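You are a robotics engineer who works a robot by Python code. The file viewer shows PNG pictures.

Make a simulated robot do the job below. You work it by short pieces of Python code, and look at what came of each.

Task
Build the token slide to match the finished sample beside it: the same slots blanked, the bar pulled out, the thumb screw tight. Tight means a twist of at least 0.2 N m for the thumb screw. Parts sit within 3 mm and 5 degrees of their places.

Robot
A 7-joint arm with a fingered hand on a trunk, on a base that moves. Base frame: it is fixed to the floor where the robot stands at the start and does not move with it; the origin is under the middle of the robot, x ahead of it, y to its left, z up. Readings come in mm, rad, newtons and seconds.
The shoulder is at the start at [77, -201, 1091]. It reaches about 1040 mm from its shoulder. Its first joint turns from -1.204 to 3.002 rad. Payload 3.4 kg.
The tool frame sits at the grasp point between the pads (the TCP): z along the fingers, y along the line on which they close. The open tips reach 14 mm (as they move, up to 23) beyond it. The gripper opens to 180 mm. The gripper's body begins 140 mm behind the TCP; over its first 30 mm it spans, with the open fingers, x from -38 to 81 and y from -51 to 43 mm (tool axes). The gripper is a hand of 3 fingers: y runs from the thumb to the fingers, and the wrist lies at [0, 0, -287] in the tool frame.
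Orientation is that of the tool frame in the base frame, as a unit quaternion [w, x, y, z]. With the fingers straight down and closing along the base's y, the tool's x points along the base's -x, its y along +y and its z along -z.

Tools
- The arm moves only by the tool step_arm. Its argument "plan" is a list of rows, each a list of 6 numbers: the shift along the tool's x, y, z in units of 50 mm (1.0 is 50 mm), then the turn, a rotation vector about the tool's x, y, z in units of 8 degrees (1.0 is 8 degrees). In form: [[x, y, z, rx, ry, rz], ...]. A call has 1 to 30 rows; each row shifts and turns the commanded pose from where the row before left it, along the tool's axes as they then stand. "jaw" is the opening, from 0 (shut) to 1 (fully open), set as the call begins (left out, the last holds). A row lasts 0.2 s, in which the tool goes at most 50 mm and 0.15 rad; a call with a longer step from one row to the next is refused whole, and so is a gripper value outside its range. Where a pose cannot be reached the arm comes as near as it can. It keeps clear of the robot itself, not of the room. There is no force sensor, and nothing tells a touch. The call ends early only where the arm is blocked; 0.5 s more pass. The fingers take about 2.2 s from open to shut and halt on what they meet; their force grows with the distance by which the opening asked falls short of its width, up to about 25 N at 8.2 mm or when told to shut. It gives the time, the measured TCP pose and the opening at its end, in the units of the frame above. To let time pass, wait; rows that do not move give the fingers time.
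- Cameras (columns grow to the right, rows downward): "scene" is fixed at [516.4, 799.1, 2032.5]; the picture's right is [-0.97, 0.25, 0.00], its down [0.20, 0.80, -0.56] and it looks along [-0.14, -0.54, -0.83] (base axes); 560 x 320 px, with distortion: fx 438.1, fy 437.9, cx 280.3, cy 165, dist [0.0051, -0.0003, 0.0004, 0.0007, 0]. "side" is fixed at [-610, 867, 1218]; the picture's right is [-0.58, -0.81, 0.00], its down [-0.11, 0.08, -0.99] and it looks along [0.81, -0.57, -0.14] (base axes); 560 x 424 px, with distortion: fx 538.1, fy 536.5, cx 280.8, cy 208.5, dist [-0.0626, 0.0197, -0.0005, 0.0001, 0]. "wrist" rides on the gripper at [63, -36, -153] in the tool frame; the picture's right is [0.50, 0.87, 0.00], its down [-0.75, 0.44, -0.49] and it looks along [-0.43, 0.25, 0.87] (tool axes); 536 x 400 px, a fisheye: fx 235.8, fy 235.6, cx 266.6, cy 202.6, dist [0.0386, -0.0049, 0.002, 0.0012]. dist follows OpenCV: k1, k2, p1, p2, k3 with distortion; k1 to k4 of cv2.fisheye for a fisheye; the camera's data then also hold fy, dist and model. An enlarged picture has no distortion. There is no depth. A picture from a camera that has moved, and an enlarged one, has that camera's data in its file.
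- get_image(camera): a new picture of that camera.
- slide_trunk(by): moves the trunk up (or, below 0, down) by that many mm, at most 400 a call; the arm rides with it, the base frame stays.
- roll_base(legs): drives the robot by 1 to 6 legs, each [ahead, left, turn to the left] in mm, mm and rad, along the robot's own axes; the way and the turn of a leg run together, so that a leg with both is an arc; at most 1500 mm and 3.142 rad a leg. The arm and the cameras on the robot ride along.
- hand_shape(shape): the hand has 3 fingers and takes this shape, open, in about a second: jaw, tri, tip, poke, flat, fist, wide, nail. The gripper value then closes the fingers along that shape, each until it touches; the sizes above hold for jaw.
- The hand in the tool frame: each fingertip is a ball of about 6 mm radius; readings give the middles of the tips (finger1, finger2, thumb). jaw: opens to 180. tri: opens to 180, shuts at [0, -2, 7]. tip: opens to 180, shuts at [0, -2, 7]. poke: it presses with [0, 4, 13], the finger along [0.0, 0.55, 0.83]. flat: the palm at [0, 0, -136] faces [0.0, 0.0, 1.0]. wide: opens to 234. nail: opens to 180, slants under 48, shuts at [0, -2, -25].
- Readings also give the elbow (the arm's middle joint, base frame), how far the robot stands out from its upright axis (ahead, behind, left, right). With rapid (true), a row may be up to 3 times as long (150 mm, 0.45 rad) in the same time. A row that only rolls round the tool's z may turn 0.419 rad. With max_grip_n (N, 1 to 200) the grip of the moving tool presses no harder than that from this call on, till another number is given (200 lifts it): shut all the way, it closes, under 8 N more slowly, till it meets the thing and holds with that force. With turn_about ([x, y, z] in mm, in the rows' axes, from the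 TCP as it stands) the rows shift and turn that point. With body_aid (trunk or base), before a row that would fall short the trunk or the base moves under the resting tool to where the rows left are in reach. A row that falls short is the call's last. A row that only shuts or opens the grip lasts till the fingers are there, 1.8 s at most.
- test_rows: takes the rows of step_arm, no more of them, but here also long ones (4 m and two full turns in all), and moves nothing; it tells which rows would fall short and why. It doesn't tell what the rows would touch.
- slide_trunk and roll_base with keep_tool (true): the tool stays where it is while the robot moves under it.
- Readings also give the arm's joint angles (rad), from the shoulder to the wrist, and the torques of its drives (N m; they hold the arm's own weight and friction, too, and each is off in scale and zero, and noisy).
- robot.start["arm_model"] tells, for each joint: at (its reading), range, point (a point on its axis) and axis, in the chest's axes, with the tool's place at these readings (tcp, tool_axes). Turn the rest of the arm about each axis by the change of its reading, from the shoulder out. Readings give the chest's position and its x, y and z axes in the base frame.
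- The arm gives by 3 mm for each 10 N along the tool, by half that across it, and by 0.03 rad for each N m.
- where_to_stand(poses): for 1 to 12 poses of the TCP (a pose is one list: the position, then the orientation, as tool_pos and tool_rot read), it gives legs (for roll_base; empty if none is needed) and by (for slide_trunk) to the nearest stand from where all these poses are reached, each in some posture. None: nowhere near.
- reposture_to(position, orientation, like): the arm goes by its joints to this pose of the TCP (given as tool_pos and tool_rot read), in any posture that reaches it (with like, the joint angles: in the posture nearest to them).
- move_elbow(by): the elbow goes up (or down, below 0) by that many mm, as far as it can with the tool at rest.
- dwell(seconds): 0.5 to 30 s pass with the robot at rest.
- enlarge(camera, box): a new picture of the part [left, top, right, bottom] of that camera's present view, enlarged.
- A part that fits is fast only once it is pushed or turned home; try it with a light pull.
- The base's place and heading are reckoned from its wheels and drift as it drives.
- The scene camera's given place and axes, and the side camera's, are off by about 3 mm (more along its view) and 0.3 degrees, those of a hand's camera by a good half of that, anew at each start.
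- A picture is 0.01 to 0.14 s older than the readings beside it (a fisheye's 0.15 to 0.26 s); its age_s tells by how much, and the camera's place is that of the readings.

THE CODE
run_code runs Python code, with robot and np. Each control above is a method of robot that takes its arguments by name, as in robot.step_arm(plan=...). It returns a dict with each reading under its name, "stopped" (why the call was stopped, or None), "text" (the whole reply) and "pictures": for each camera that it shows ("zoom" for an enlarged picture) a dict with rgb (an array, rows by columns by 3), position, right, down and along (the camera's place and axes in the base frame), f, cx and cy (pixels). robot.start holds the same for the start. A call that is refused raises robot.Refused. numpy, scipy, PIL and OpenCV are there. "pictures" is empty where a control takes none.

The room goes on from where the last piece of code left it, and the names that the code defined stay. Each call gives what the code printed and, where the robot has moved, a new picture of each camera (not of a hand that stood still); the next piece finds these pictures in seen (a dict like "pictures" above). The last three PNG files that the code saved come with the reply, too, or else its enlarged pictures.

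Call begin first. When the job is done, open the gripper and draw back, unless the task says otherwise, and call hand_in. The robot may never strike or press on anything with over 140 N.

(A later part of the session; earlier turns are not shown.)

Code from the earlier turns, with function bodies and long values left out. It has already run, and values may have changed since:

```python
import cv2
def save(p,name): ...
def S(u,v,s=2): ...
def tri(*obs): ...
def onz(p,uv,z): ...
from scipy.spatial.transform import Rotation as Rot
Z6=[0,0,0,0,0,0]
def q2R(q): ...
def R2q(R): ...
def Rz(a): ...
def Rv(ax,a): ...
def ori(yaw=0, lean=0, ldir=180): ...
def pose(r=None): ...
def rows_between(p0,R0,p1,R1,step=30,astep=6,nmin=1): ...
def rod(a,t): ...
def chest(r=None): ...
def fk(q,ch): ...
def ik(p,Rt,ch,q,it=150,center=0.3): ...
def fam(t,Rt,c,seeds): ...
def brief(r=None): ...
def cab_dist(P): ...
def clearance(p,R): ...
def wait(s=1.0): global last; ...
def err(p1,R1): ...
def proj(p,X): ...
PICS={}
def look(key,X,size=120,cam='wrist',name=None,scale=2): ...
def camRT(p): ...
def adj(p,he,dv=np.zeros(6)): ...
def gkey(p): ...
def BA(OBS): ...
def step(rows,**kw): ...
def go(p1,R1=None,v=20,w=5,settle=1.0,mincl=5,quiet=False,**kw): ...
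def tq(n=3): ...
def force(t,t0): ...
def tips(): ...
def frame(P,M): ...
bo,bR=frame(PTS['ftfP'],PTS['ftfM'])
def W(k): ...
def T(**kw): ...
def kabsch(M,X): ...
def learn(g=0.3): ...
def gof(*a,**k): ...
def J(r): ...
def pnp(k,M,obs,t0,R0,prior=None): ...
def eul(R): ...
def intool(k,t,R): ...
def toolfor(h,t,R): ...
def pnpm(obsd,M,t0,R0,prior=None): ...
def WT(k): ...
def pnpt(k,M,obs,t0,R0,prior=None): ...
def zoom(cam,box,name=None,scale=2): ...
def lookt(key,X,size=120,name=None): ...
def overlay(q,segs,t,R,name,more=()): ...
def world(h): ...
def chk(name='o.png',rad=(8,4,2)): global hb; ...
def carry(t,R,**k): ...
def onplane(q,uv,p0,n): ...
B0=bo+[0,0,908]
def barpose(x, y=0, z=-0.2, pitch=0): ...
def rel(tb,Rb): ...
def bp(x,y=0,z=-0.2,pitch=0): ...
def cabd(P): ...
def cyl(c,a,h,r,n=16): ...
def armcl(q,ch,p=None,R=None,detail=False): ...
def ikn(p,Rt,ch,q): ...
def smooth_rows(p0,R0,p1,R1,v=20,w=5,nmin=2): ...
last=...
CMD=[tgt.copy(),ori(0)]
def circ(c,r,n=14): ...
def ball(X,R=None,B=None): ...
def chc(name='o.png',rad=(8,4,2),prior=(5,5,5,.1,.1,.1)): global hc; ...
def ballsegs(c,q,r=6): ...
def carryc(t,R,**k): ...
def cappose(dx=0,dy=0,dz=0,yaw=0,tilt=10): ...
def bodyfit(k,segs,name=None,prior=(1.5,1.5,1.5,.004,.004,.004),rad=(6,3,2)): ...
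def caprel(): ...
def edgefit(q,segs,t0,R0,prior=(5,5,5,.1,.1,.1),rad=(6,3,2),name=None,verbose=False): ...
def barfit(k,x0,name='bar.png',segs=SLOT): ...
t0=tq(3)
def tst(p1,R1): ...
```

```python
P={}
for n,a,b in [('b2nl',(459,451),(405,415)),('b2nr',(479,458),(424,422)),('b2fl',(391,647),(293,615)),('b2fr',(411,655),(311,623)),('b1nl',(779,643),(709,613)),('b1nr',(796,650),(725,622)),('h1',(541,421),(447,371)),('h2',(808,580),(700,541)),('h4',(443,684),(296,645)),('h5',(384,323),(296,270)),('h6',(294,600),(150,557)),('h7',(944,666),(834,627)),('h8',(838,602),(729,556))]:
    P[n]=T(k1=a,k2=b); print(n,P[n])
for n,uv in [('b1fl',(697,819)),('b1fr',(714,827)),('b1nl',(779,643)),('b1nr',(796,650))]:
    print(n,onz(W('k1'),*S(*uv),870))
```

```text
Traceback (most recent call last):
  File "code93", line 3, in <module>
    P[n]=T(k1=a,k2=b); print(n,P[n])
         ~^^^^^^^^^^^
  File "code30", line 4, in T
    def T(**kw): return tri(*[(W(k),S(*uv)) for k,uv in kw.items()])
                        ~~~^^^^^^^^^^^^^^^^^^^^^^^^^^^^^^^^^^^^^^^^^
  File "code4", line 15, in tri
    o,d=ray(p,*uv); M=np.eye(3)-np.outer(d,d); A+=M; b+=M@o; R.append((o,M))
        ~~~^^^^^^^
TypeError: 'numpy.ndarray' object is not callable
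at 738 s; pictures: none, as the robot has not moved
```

```python
def ray(p,u,v):
    f=p['f']; K=np.array([[f,0,p['cx']],[0,p.get('fy',f),p['cy']],[0,0,1.]]); pt=np.array([[[u,v]]],float)
    if 'dist' in p:
        x,y=(cv2.fisheye.undistortPoints(pt,K,np.array(p['dist'],float)) if 'fish' in str(p.get('model')) else cv2.undistortPoints(pt,K,np.array(p['dist'],float)))[0,0]
    else: x,y=(u-p['cx'])/f,(v-p['cy'])/f
    d=np.array(p['along'])+x*np.array(p['right'])+y*np.array(p['down'])
    return np.array(p['position'],float),d/np.linalg.norm(d)
PP={}
for n_,a,b in [('b2nl',(459,451),(405,415)),('b2nr',(479,458),(424,422)),('b2fl',(391,647),(293,615)),('b2fr',(411,655),(311,623)),('b1nl',(779,643),(709,613)),('b1nr',(796,650),(725,622)),('h1',(541,421),(447,371)),('h2',(808,580),(700,541)),('h4',(443,684),(296,645)),('h5',(384,323),(296,270)),('h6',(294,600),(150,557)),('h7',(944,666),(834,627)),('h8',(838,602),(729,556))]:
    PP[n_]=T(k1=a,k2=b); print(n_,PP[n_])
```

```text
b2nl (array([274.7,  -7.6, 870.1]), [0.7, 0.7])
b2nr (array([274.7,  -5.5, 869.9]), [0.7, 0.7])
b2fl (array([297.9, -11.9, 869.8]), [0.6, 0.6])
b2fr (array([298.1,  -9.7, 869.3]), [0.6, 0.6])
b1nl (array([282.1,  31.5, 870.3]), [0.6, 0.6])
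b1nr (array([282.3,  33.6, 870.3]), [0.5, 0.5])
h1 (array([270. ,  -3.4, 854.5]), [0.7, 0.7])
h2 (array([276.6,  31.5, 853.8]), [0.3, 0.3])
h4 (array([303.5,  -9.5, 855.3]), [0.5, 0.5])
h5 (array([266.2, -22.8, 854.1]), [0.7, 0.7])
h6 (array([299.9, -29. , 854.5]), [0.6, 0.6])
h7 (array([280.1,  50.7, 854.8]), [0.5, 0.5])
h8 (array([277.4,  35.7, 853.3]), [0.8, 0.8])
at 738 s; pictures: none, as the robot has not moved
```

```python
KR=Rz(-10.4); K1=np.array([293.8,30.4,870.]); K2=np.array([286.35,-8.7,870.])
KTOP=[((-11.5,-1.2,0),(11.5,-1.2,0)),((-11.5,1.2,0),(11.5,1.2,0)),((-11.8,-1.1,0),(-11.8,1.1,0)),((11.8,-1.1,0),(11.8,1.1,0))]
KV=lambda h:[((-11.8,1.2,-0.5),(-11.8,1.2,-h)),((11.8,-1.2,-0.5),(11.8,-1.2,-h)),((-11.8,-1.2,-0.5),(-11.8,-1.2,-h))]
def kpose(K,dz,dy=2.8): return K+KR@[0,dy,dz],KR@ori(0)
step([Z6],jaw=J(20))
gof(*kpose(K1,30),v=15); gof(*kpose(K1,18),v=8)
def kfit(K,name='k.png',segs=None):
    lookt('k',[0,0,12],60); p,R=CMD
    segs=segs or KTOP+KV(14)
    h=edgefit(WT('k'),segs,R.T@(K-p),R.T@KR,prior=(3,3,1,.01,.01,.02),rad=(20,8,4,2),name=name)
    print('blank in tool',h[0].round(2),eul(h[1]),h[2],'world-K',(p+R@h[0]-K).round(1),last['fingertips']); return h
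hk=kfit(K1)
```

```text
go [294.3  33.2 900. ] err [1.4 0.7 0.8] [ 0.    0.   -0.27] cl 174 q [ 1.29  1.25 -1.9   2.46  1.03 -1.29 -0.08] elb [ 111. -259. 1309.] w 28.2
go [294.3  33.2 888. ] err [-0.6 -0.4 -1.2] [-0.11  0.01  0.3 ] cl 208 q [ 1.26  1.24 -1.91  2.44  1.   -1.26 -0.08] elb [ 113. -258. 1300.] w 28.2
blank in tool [ 0.51 -2.98 17.85] [-179.37   -0.03  179.99] (0.27, 0.95) world-K [-0.7 -0.2 -0.2] [[17.1, 9.9, 6.6], [-17.1, 9.9, 6.1], [0.2, -19.1, 6.6]]
at 744 s; pictures: scene, wrist, side, k.png
```

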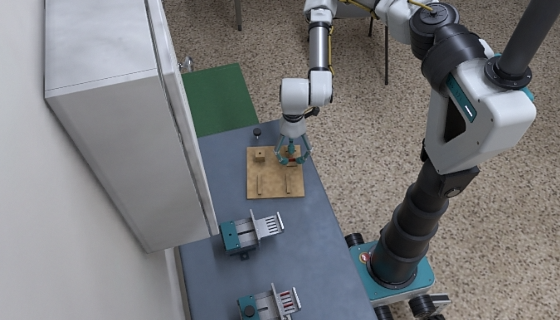

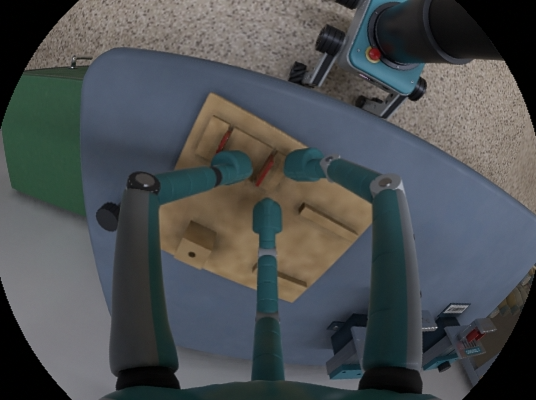

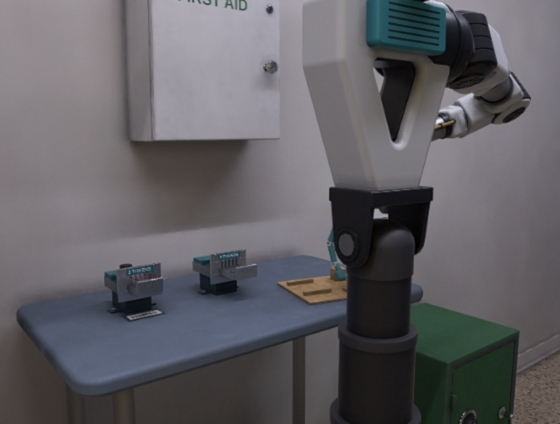

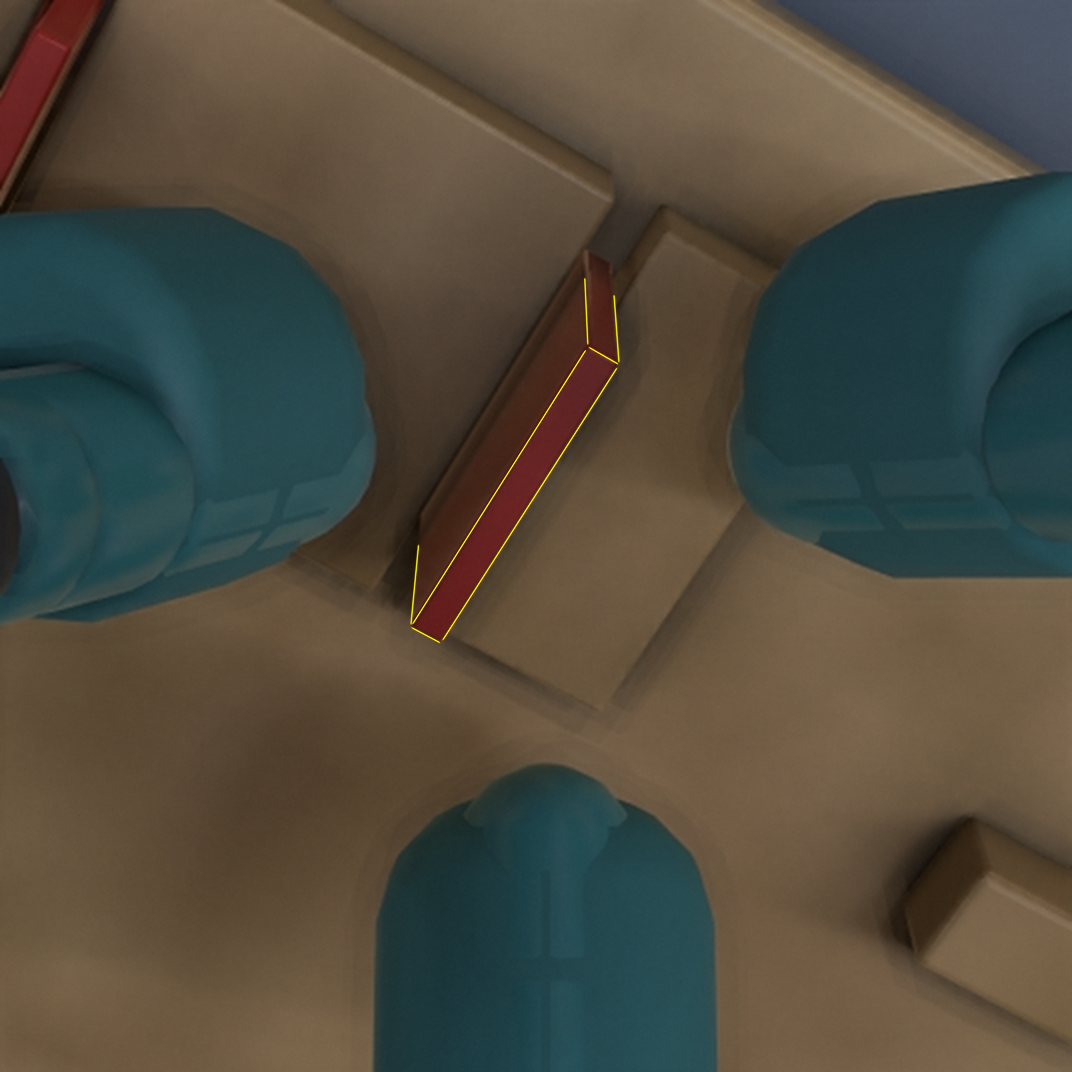

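```python
K1=K1+[-0.5,-0.1,-0.2]
t0=tq(2)
go(*kpose(K1,1.8),v=5); print(force(tq(2),t0).round(1))
hk=kfit(K1,'k1.png')
step([Z6]*3,jaw=J(12.5)); wait(0.6)
hk=kfit(K1,'k2.png')
```

```text
go [293.8  33.1 871.6] err [-0.7  1.2 -0.1] [-0.11  0.01  0.3 ] cl 209 q [ 1.23  1.23 -1.92  2.42  0.96 -1.24 -0.08] elb [ 117. -258. 1294.] w 28.2
[ 0.1  0.1 -0.1]
blank in tool [-0.49 -2.76  2.16] [-179.53    0.07  179.78] (0.42, 0.77) world-K [ 0.5 -0.1 -0.4] [[17.1, 9.9, 6.6], [-17.1, 9.9, 6.1], [0.2, -19.1, 6.6]]
blank in tool [-0.23 -3.11  1.6 ] [-177.93   -0.07  179.98] (0.22, 0.9) world-K [ 0.2 -0.3  0.2] [[11.2, 5.5, 6.4], [-10.9, 6.2, 7.2], [0.1, -13.1, 8.0]]
at 751 s; pictures: scene, wrist, side, k1.png, k.png, k2.png
```

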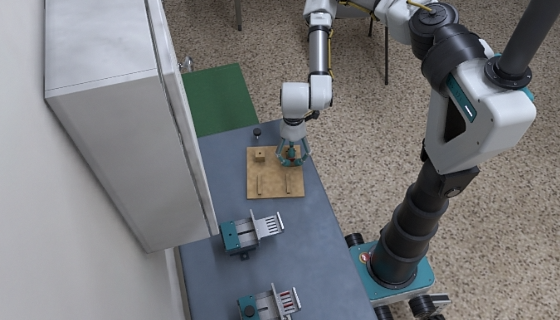

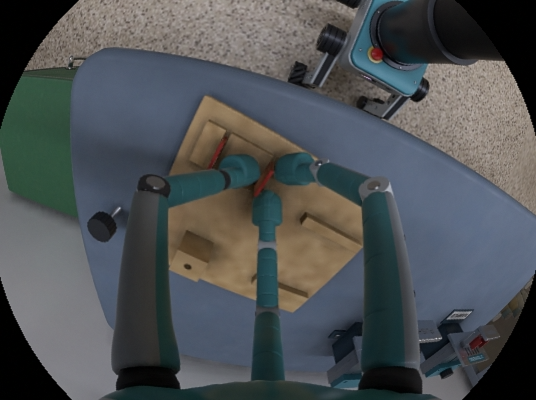

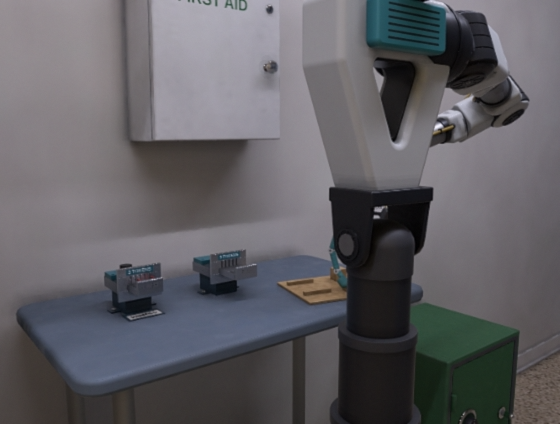

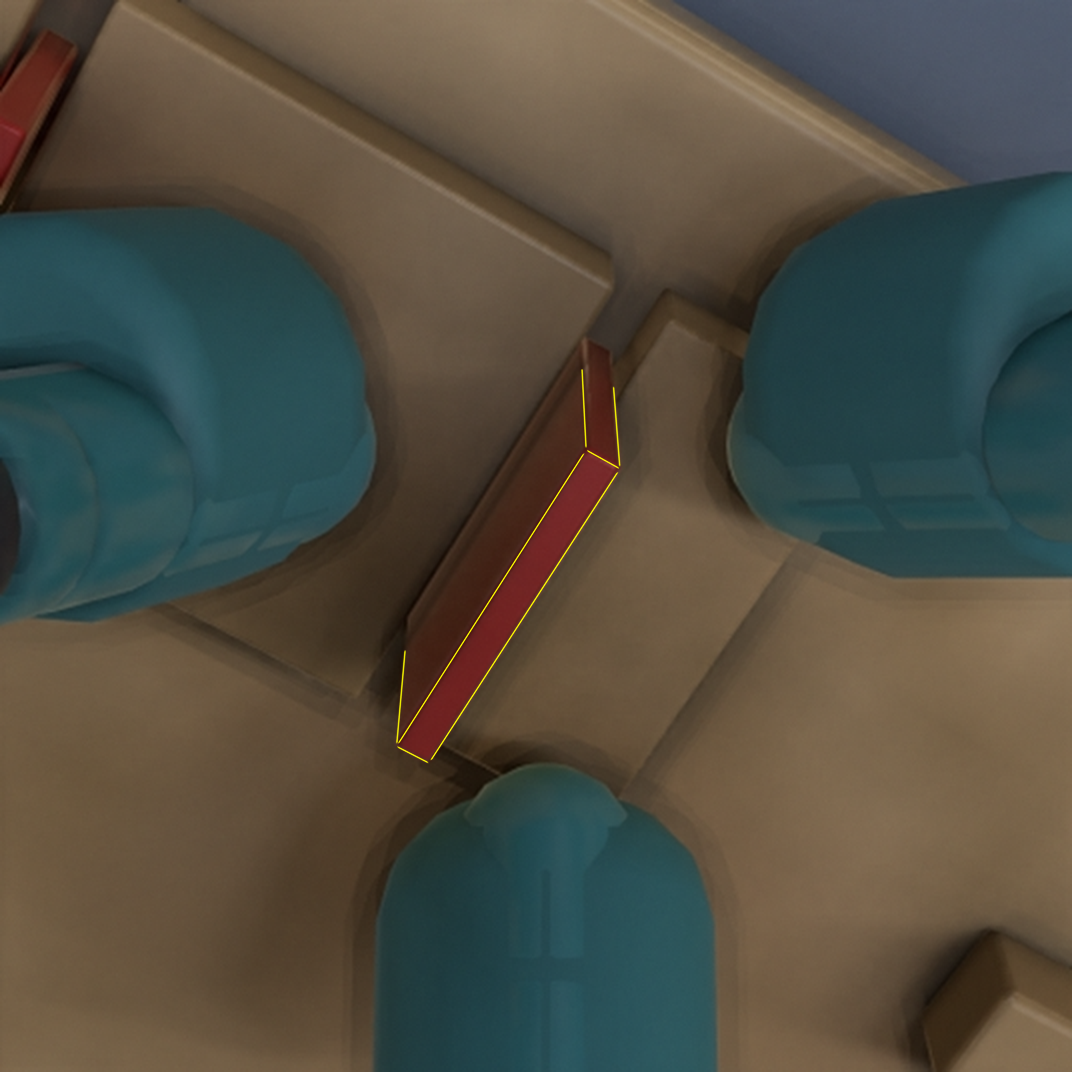

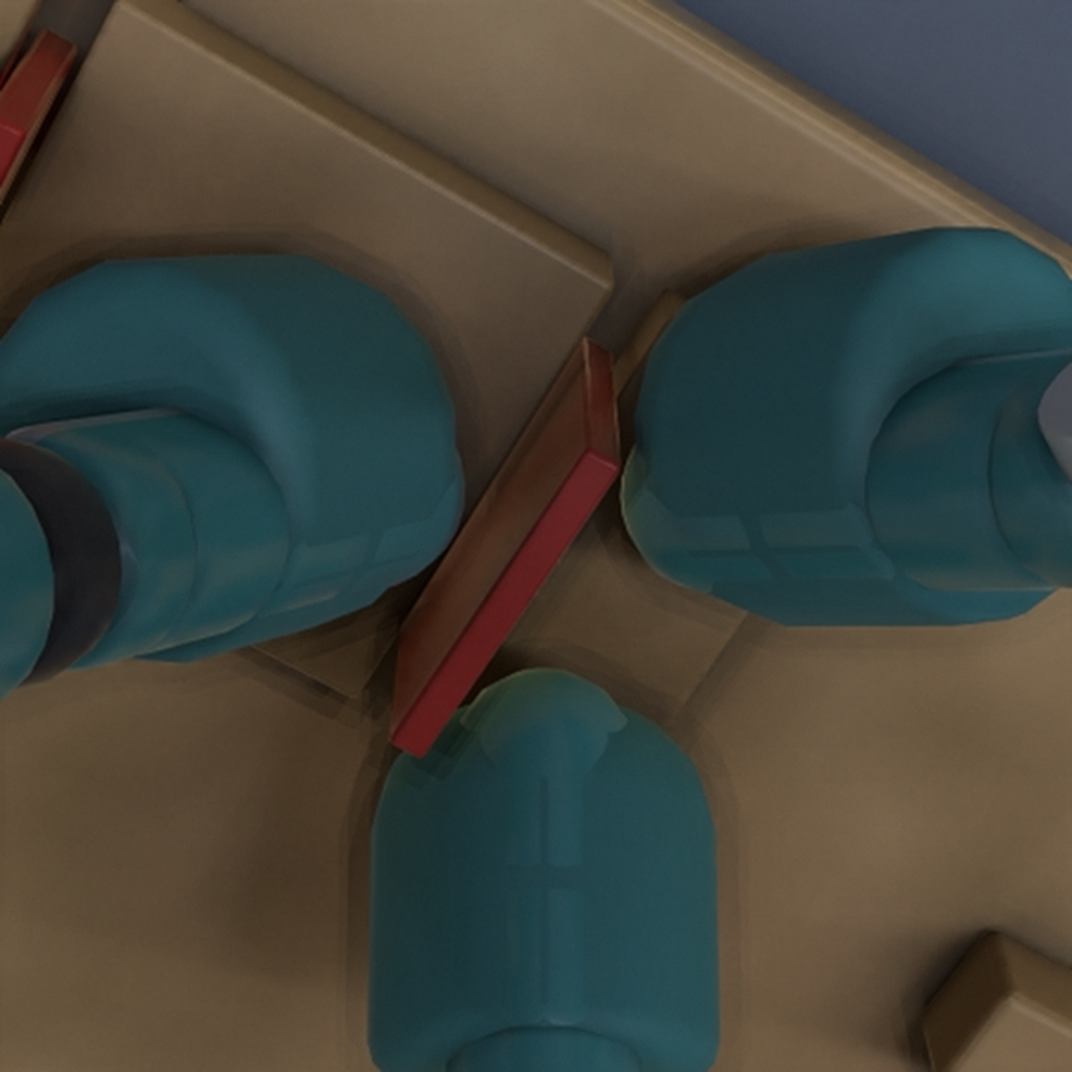

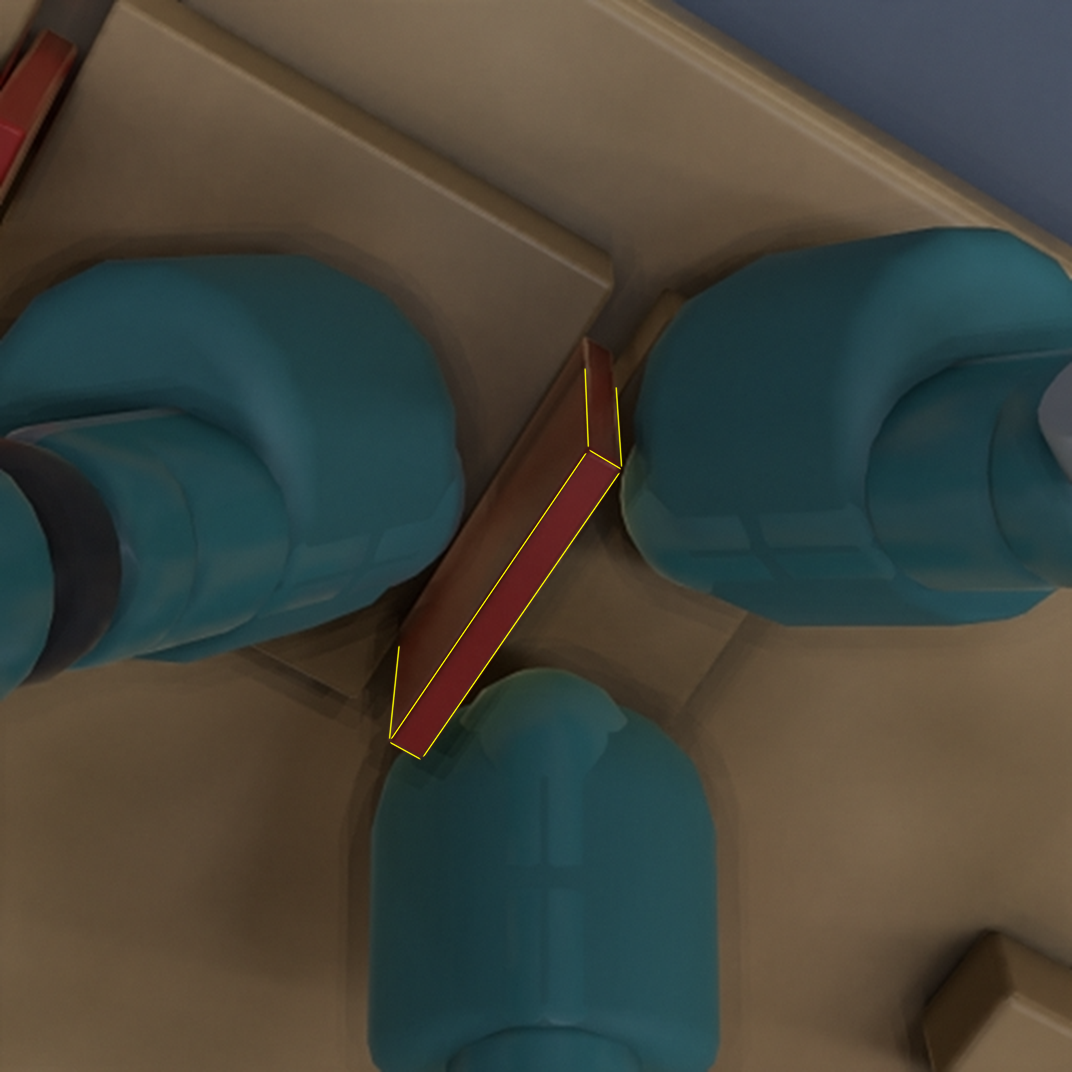

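```python
step([Z6]*6,jaw=0,max_grip_n=5); wait(1.5)
print(last['gripper_width'],force(tq(2),t0).round(1))
hk=kfit(K1,'k2.png')
```

```text
0.1 [-0.   0.1  0.1]
blank in tool [-0.56 -3.05  1.79] [-178.96    0.12  179.63] (0.68, 0.38) world-K [ 0.5 -0.3  0. ] [[5.1, 3.7, 6.8], [-4.7, 3.3, 7.2], [-0.8, -7.5, 8.4]]
at 755 s; pictures: scene, wrist, side, k.png, k2.png
```

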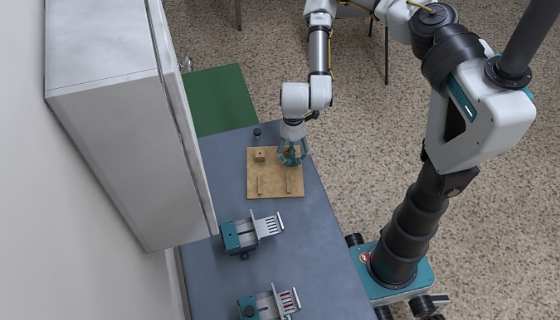

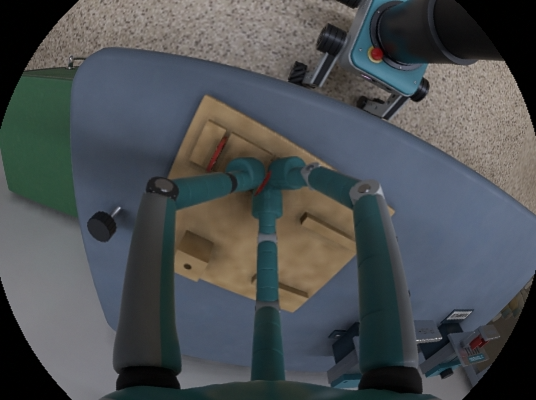

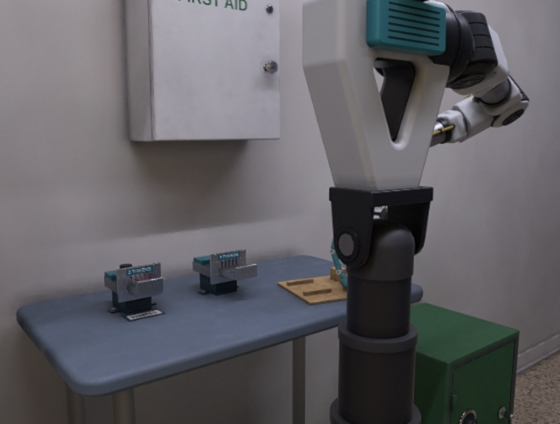

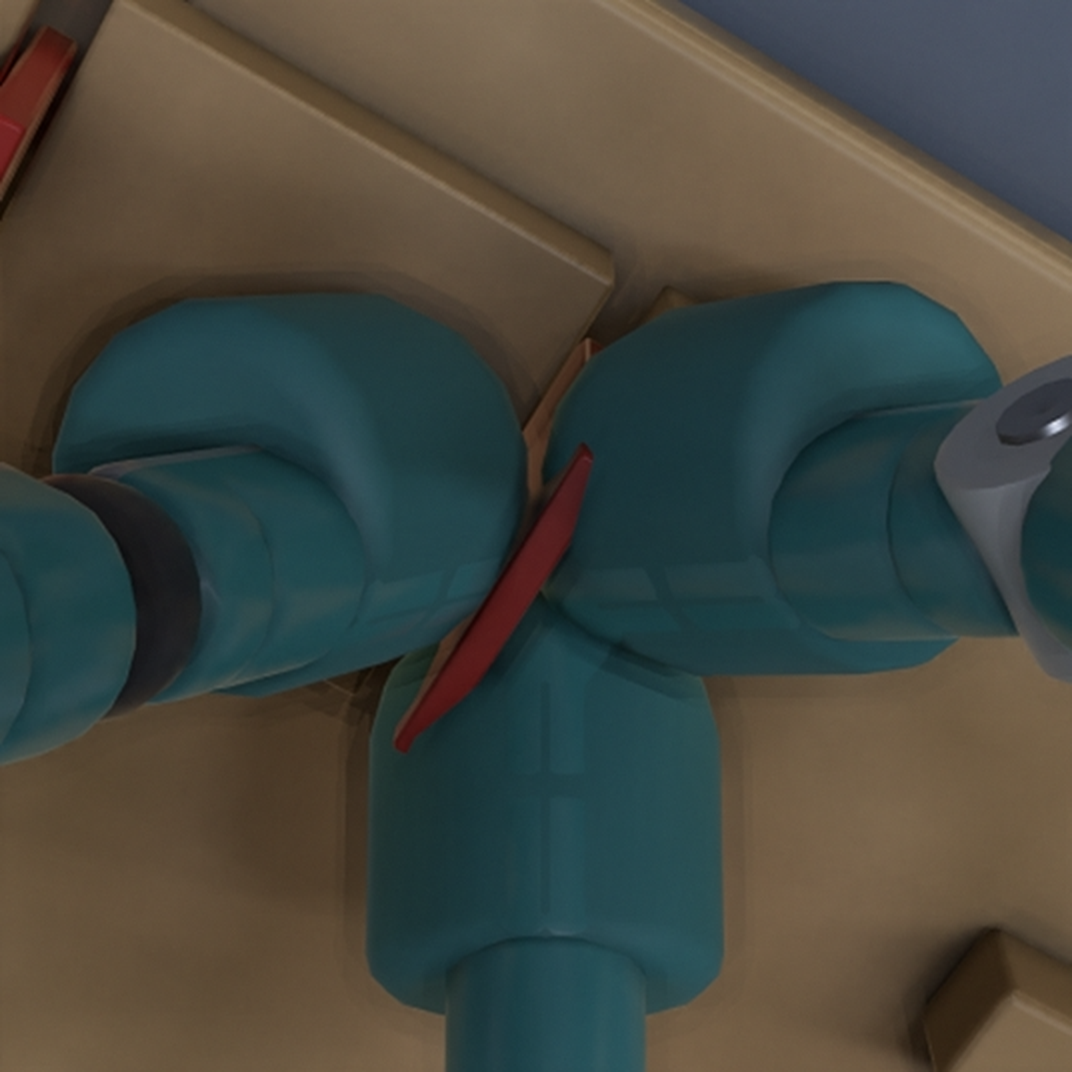

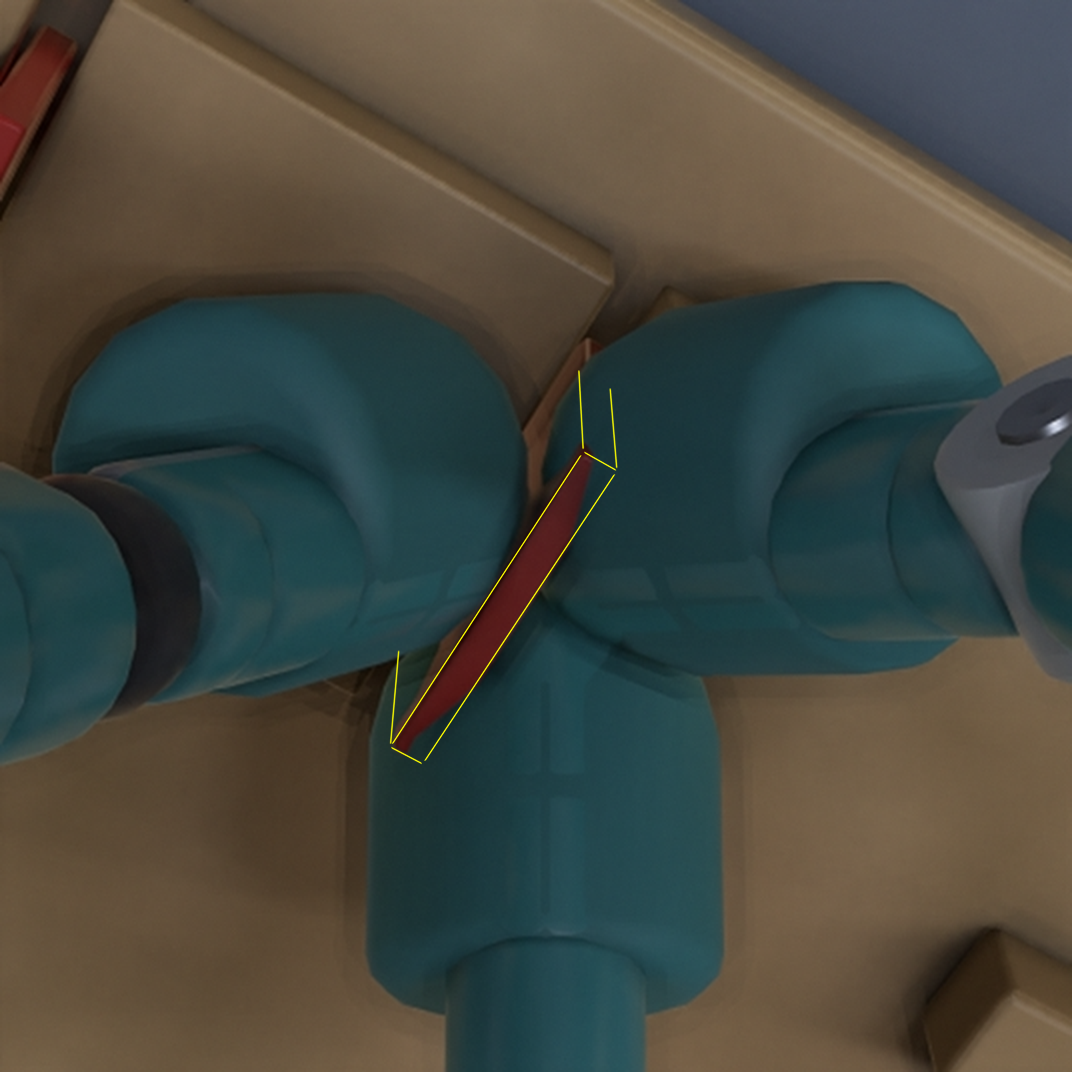

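```python
go(CMD[0]+[0,0,14],v=4); lookt('ka',[0,0,12],60)
gof(CMD[0]+[0,0,40],v=10); lookt('kb',[0,0,12],60)
print(last['fingertips'],last['gripper_width'])
look('ks',CMD[0]+[0,0,-10],80,'scene')
```

```text
go [293.8  33.1 885.6] err [-0.7  0.3 -1. ] [-0.11  0.01  0.3 ] cl 210 q [ 1.25  1.24 -1.9   2.44  0.99 -1.26 -0.08] elb [ 114. -258. 1299.] w 0.2
go [293.8  33.1 925.6] err [-0.9  1.3  0.6] [-0.11  0.01  0.3 ] cl 209 q [ 1.31  1.28 -1.84  2.5   1.09 -1.34 -0.09] elb [ 111. -263. 1311.] w 1.7
[[5.1, 3.7, 6.8], [-4.7, 3.3, 7.2], [-0.6, -8.2, 6.8]] 1.7
at 760 s; pictures: scene, wrist, side, ka.png, kb.png, ks.png
```

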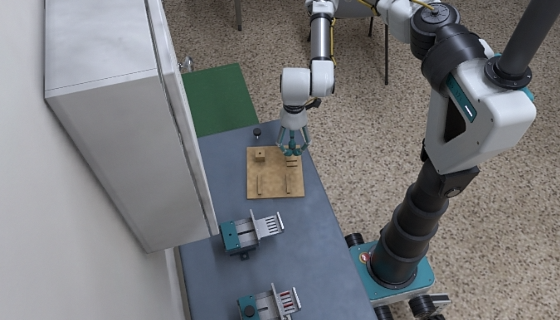

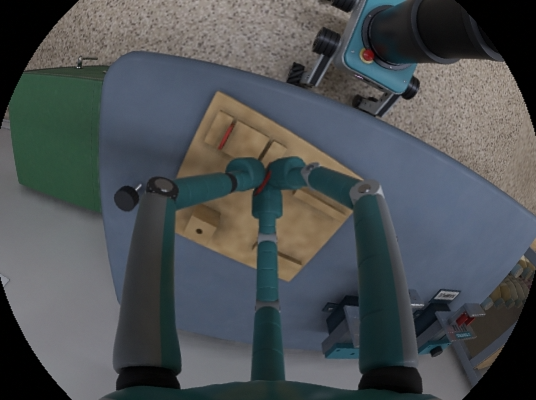

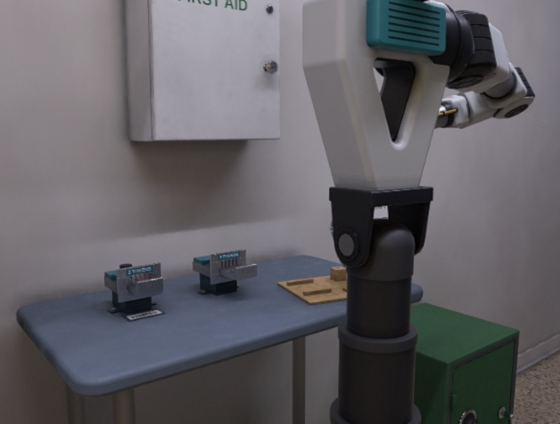

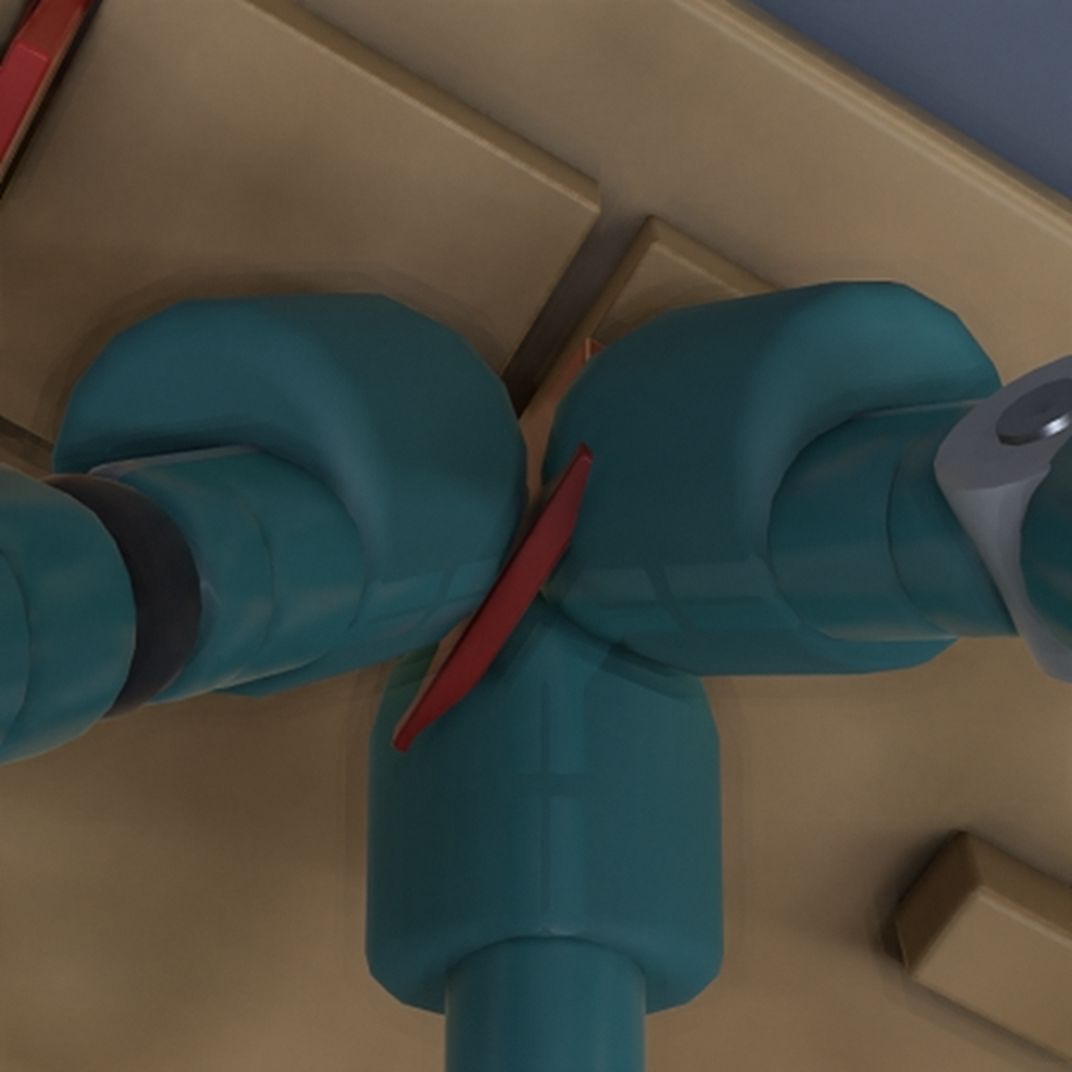

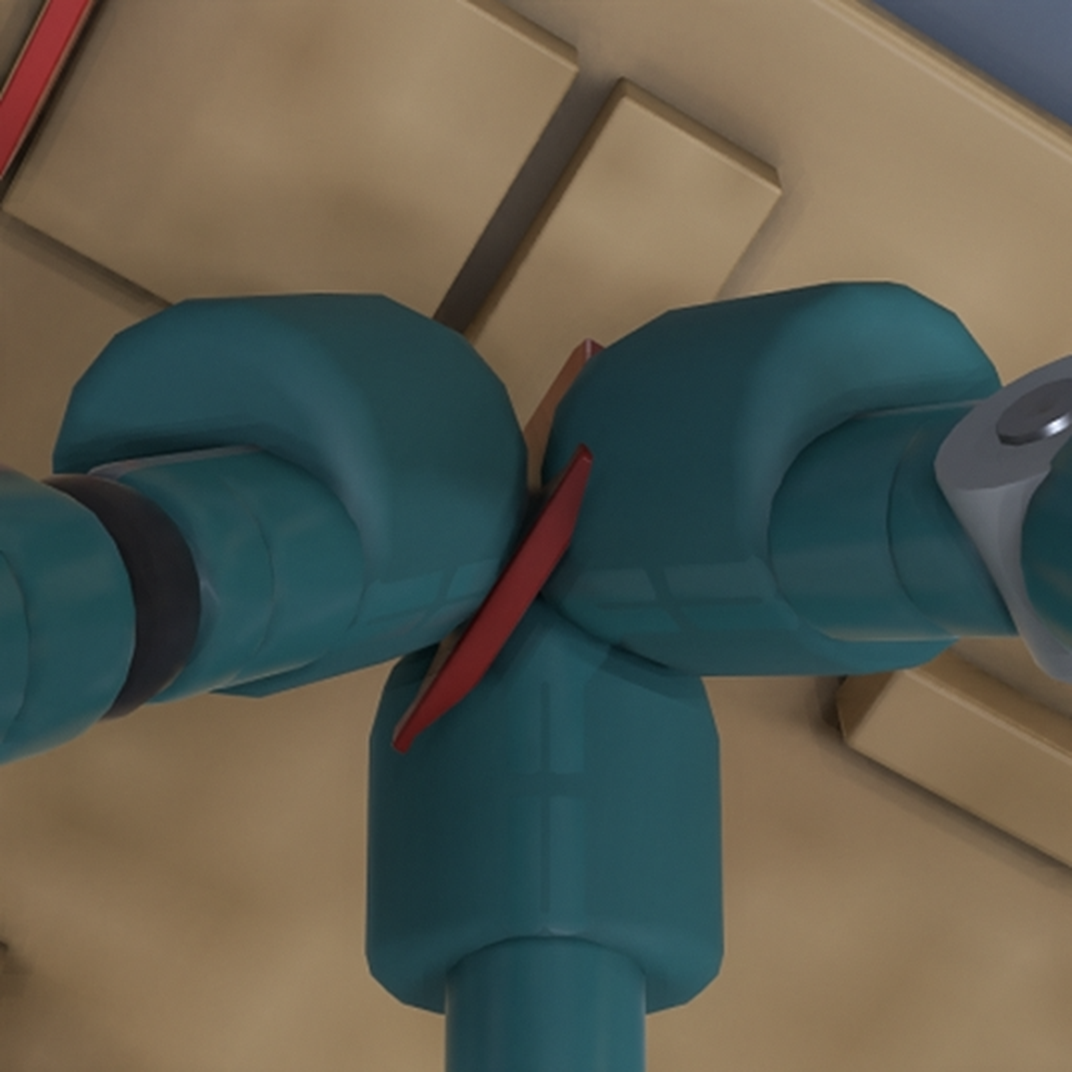

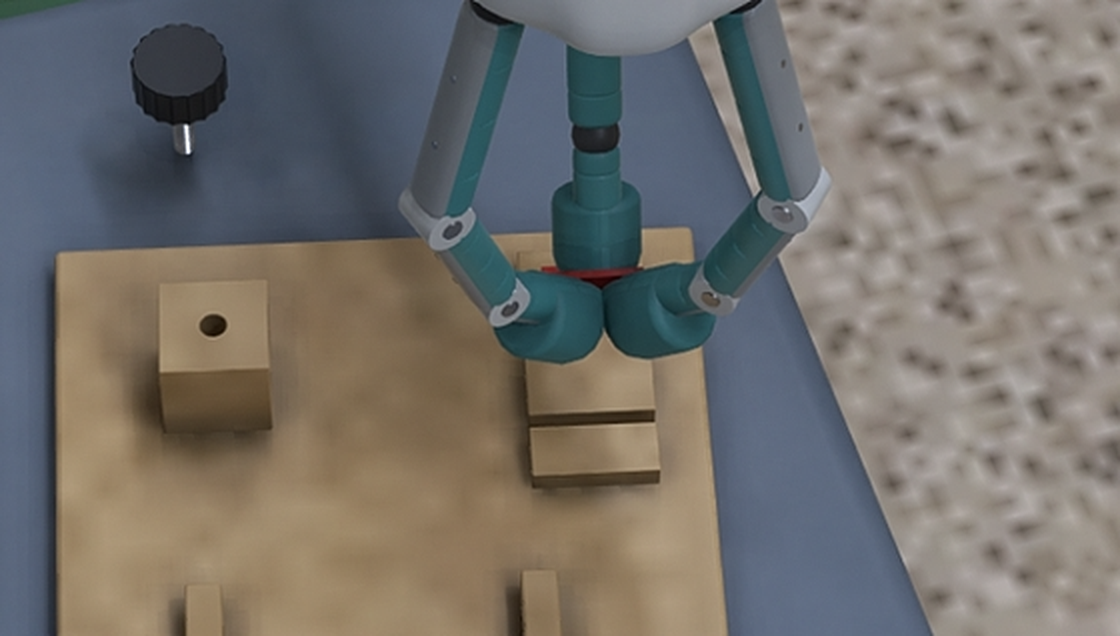

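```python
gof([335,130,965],v=20,w=4)
gof(B0+bR@[-45,12,62],ori(2.91),v=20,w=3)
lookt('kb',[0,0,30],90)
look('ks',CMD[0]+[0,0,-30],80,'side')
print(last['fingertips'],last['gripper_width'])
```

```text
go [335. 130. 965.] err [-0.6  1.5 -1.9] [-0.09  0.01  0.13] cl 166 q [ 1.4   0.98 -1.76  2.44  1.24 -1.44  0.1 ] elb [ 207. -209. 1311.] w 3.1
go [413.1 277.9 970. ] err [ 1.  -0.1 -0.4] [ 0.12 -0.11 -0.39] cl 98 q [ 1.46  0.54 -1.72  2.1   1.37 -1.44 -0.03] elb [ 319.  -72. 1308.] w 2.4
[[5.1, 3.7, 6.8], [-4.7, 3.3, 7.2], [-0.6, -8.2, 6.8]] 2.4
at 767 s; pictures: scene, wrist, side, kb.png, ks.png
```

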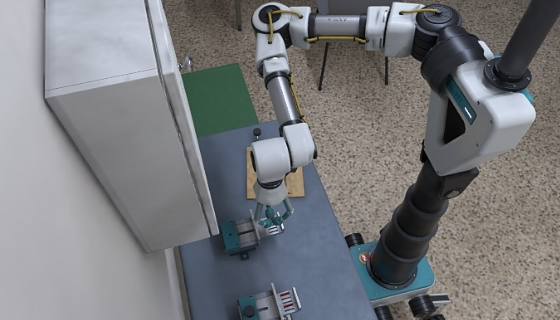

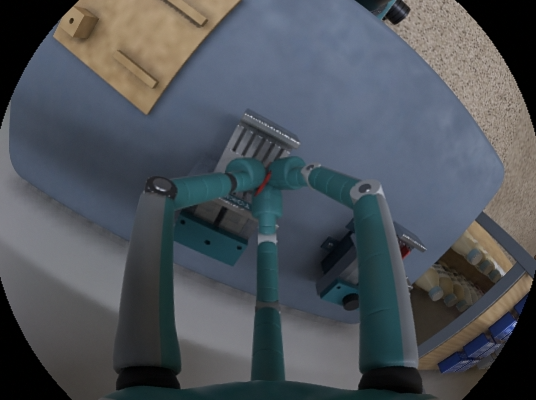

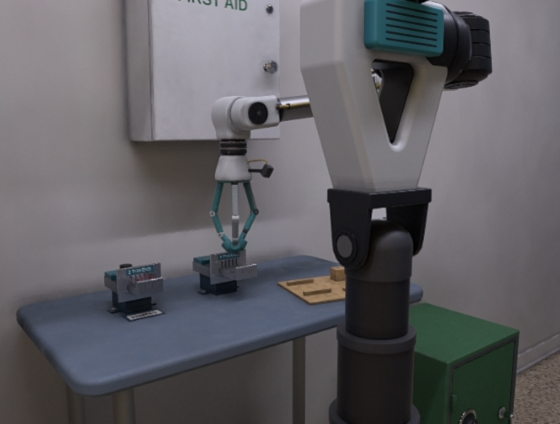

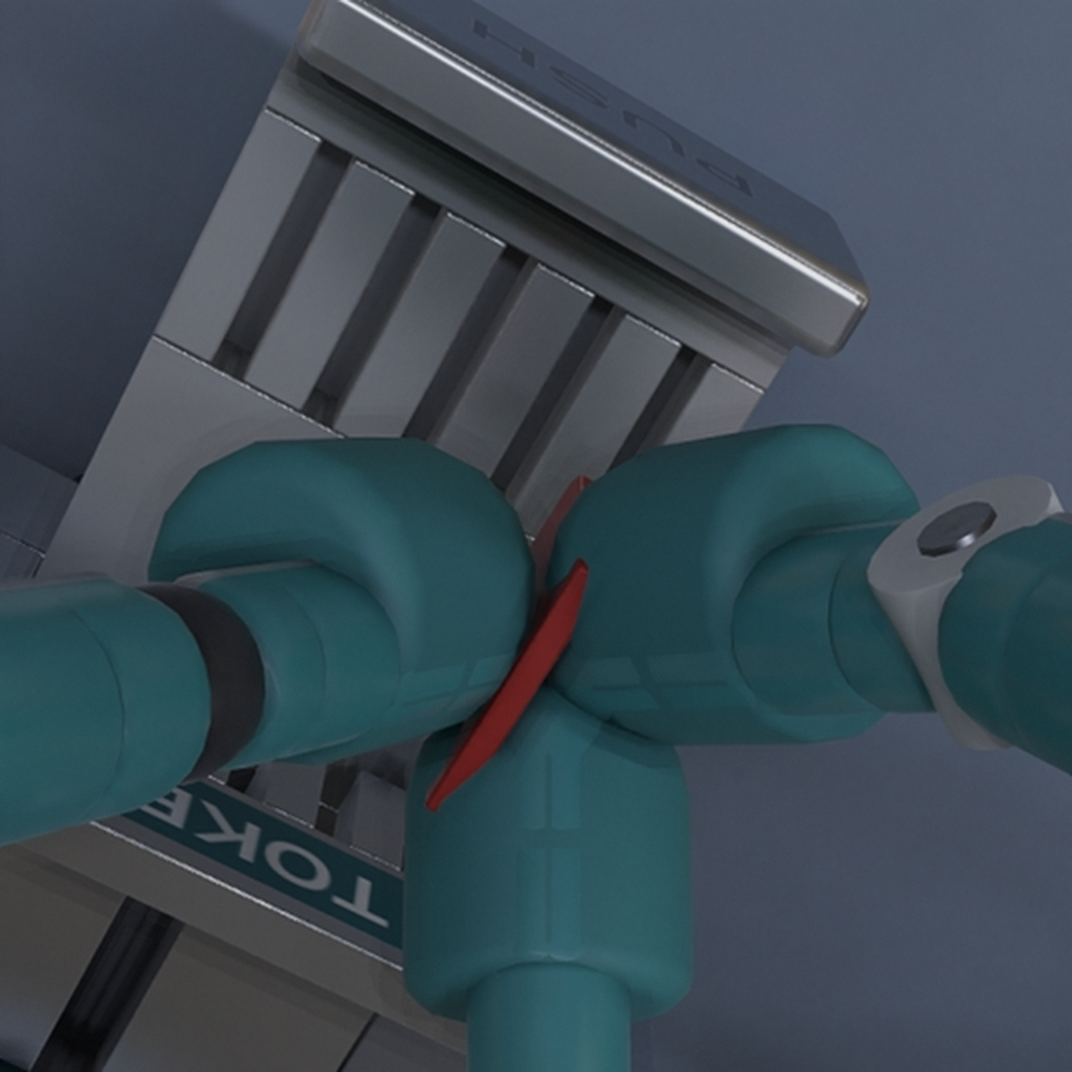

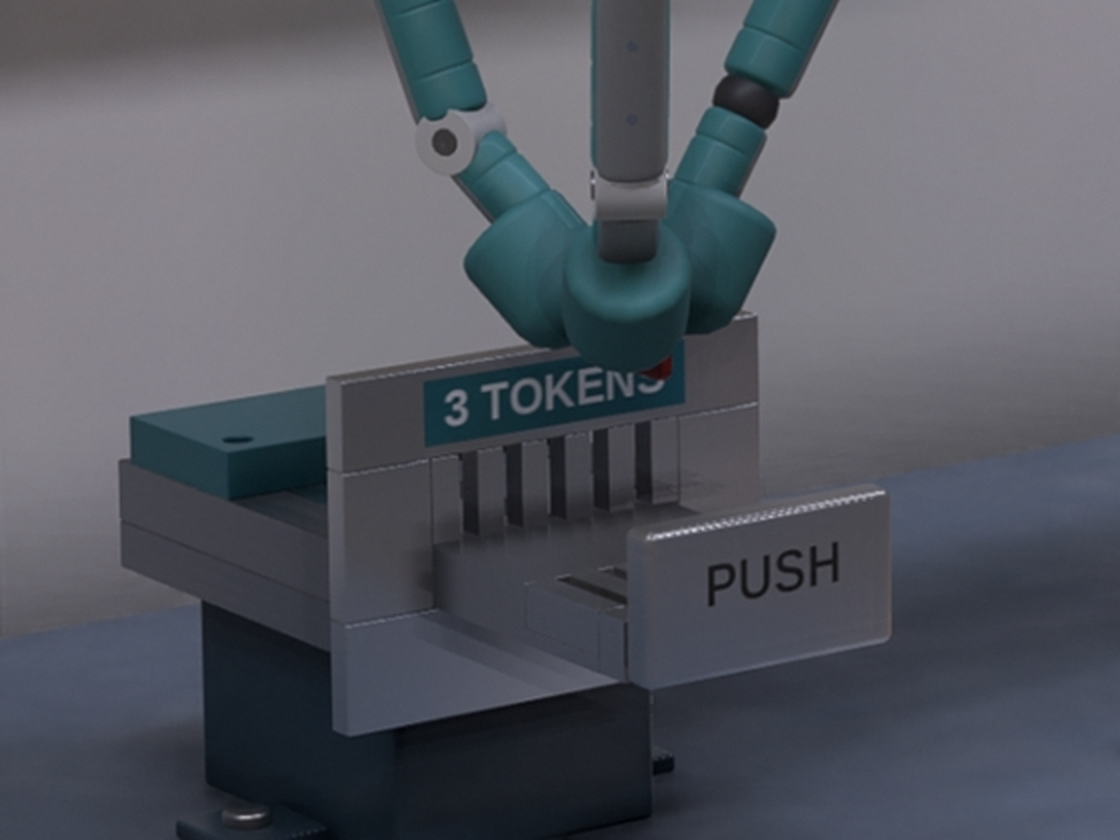

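```python
print(T(kb=(585,477),ks=(672,379)), CMD[0])
X,_=T(kb=(585,477),ks=(672,379)); print('in tool',CMD[1].T@(X-CMD[0]))
from PIL import Image
def crop(k,box,name,sc=4):
    im=Image.fromarray(PICS[k]['rgb']); b=[int(v/2) for v in box]
    im.crop(b).resize(((b[2]-b[0])*2*sc,(b[3]-b[1])*2*sc),Image.BICUBIC).save(name)
crop('ks',(560,300,760,440),'c1.png',5)
lookt('kc',[0,0,20],50)
for H_ in (19,20,21,22,24):
    KM={'tn':np.array([-11.8,-1.2,0]),'tf':np.array([11.8,-1.2,0]),'bn':np.array([-11.8,-1.2,-H_])}
    r=pnpt('kb',KM,{'tn':(580,559),'tf':(426,803),'bn':(582,476)},hk[0],hk[1],prior=(2,2,.5,.03,.03,.03))
    print(H_,r[0].round(2),eul(r[1]),round(r[2],2),(r[0]+r[1]@KM['bn']).round(2))
```

```text
(array([405. , 274.2, 947.7]), [1.1, 1.1]) [413.382 277.843 969.88 ]
in tool [ 8.56  -3.231 22.176]
19 [-0.22 -3.07  1.49] [-179.74    0.15 -178.53] 0.24 [11.54 -3.73 20.54]
20 [-0.34 -3.01  1.74] [-179.59    0.88 -178.08] 0.1 [11.16 -3.46 21.95]
21 [-0.44 -2.96  1.96] [-179.45    1.57 -177.67] 0.14 [10.78 -3.2  23.31]
22 [-0.53 -2.92  2.15] [-179.32    2.22 -177.29] 0.26 [10.41 -2.95 24.62]
24 [-0.67 -2.84  2.46] [-179.08    3.38 -176.62] 0.48 [ 9.69 -2.46 27.14]
at 767 s; pictures: c1.png, kc.png
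```

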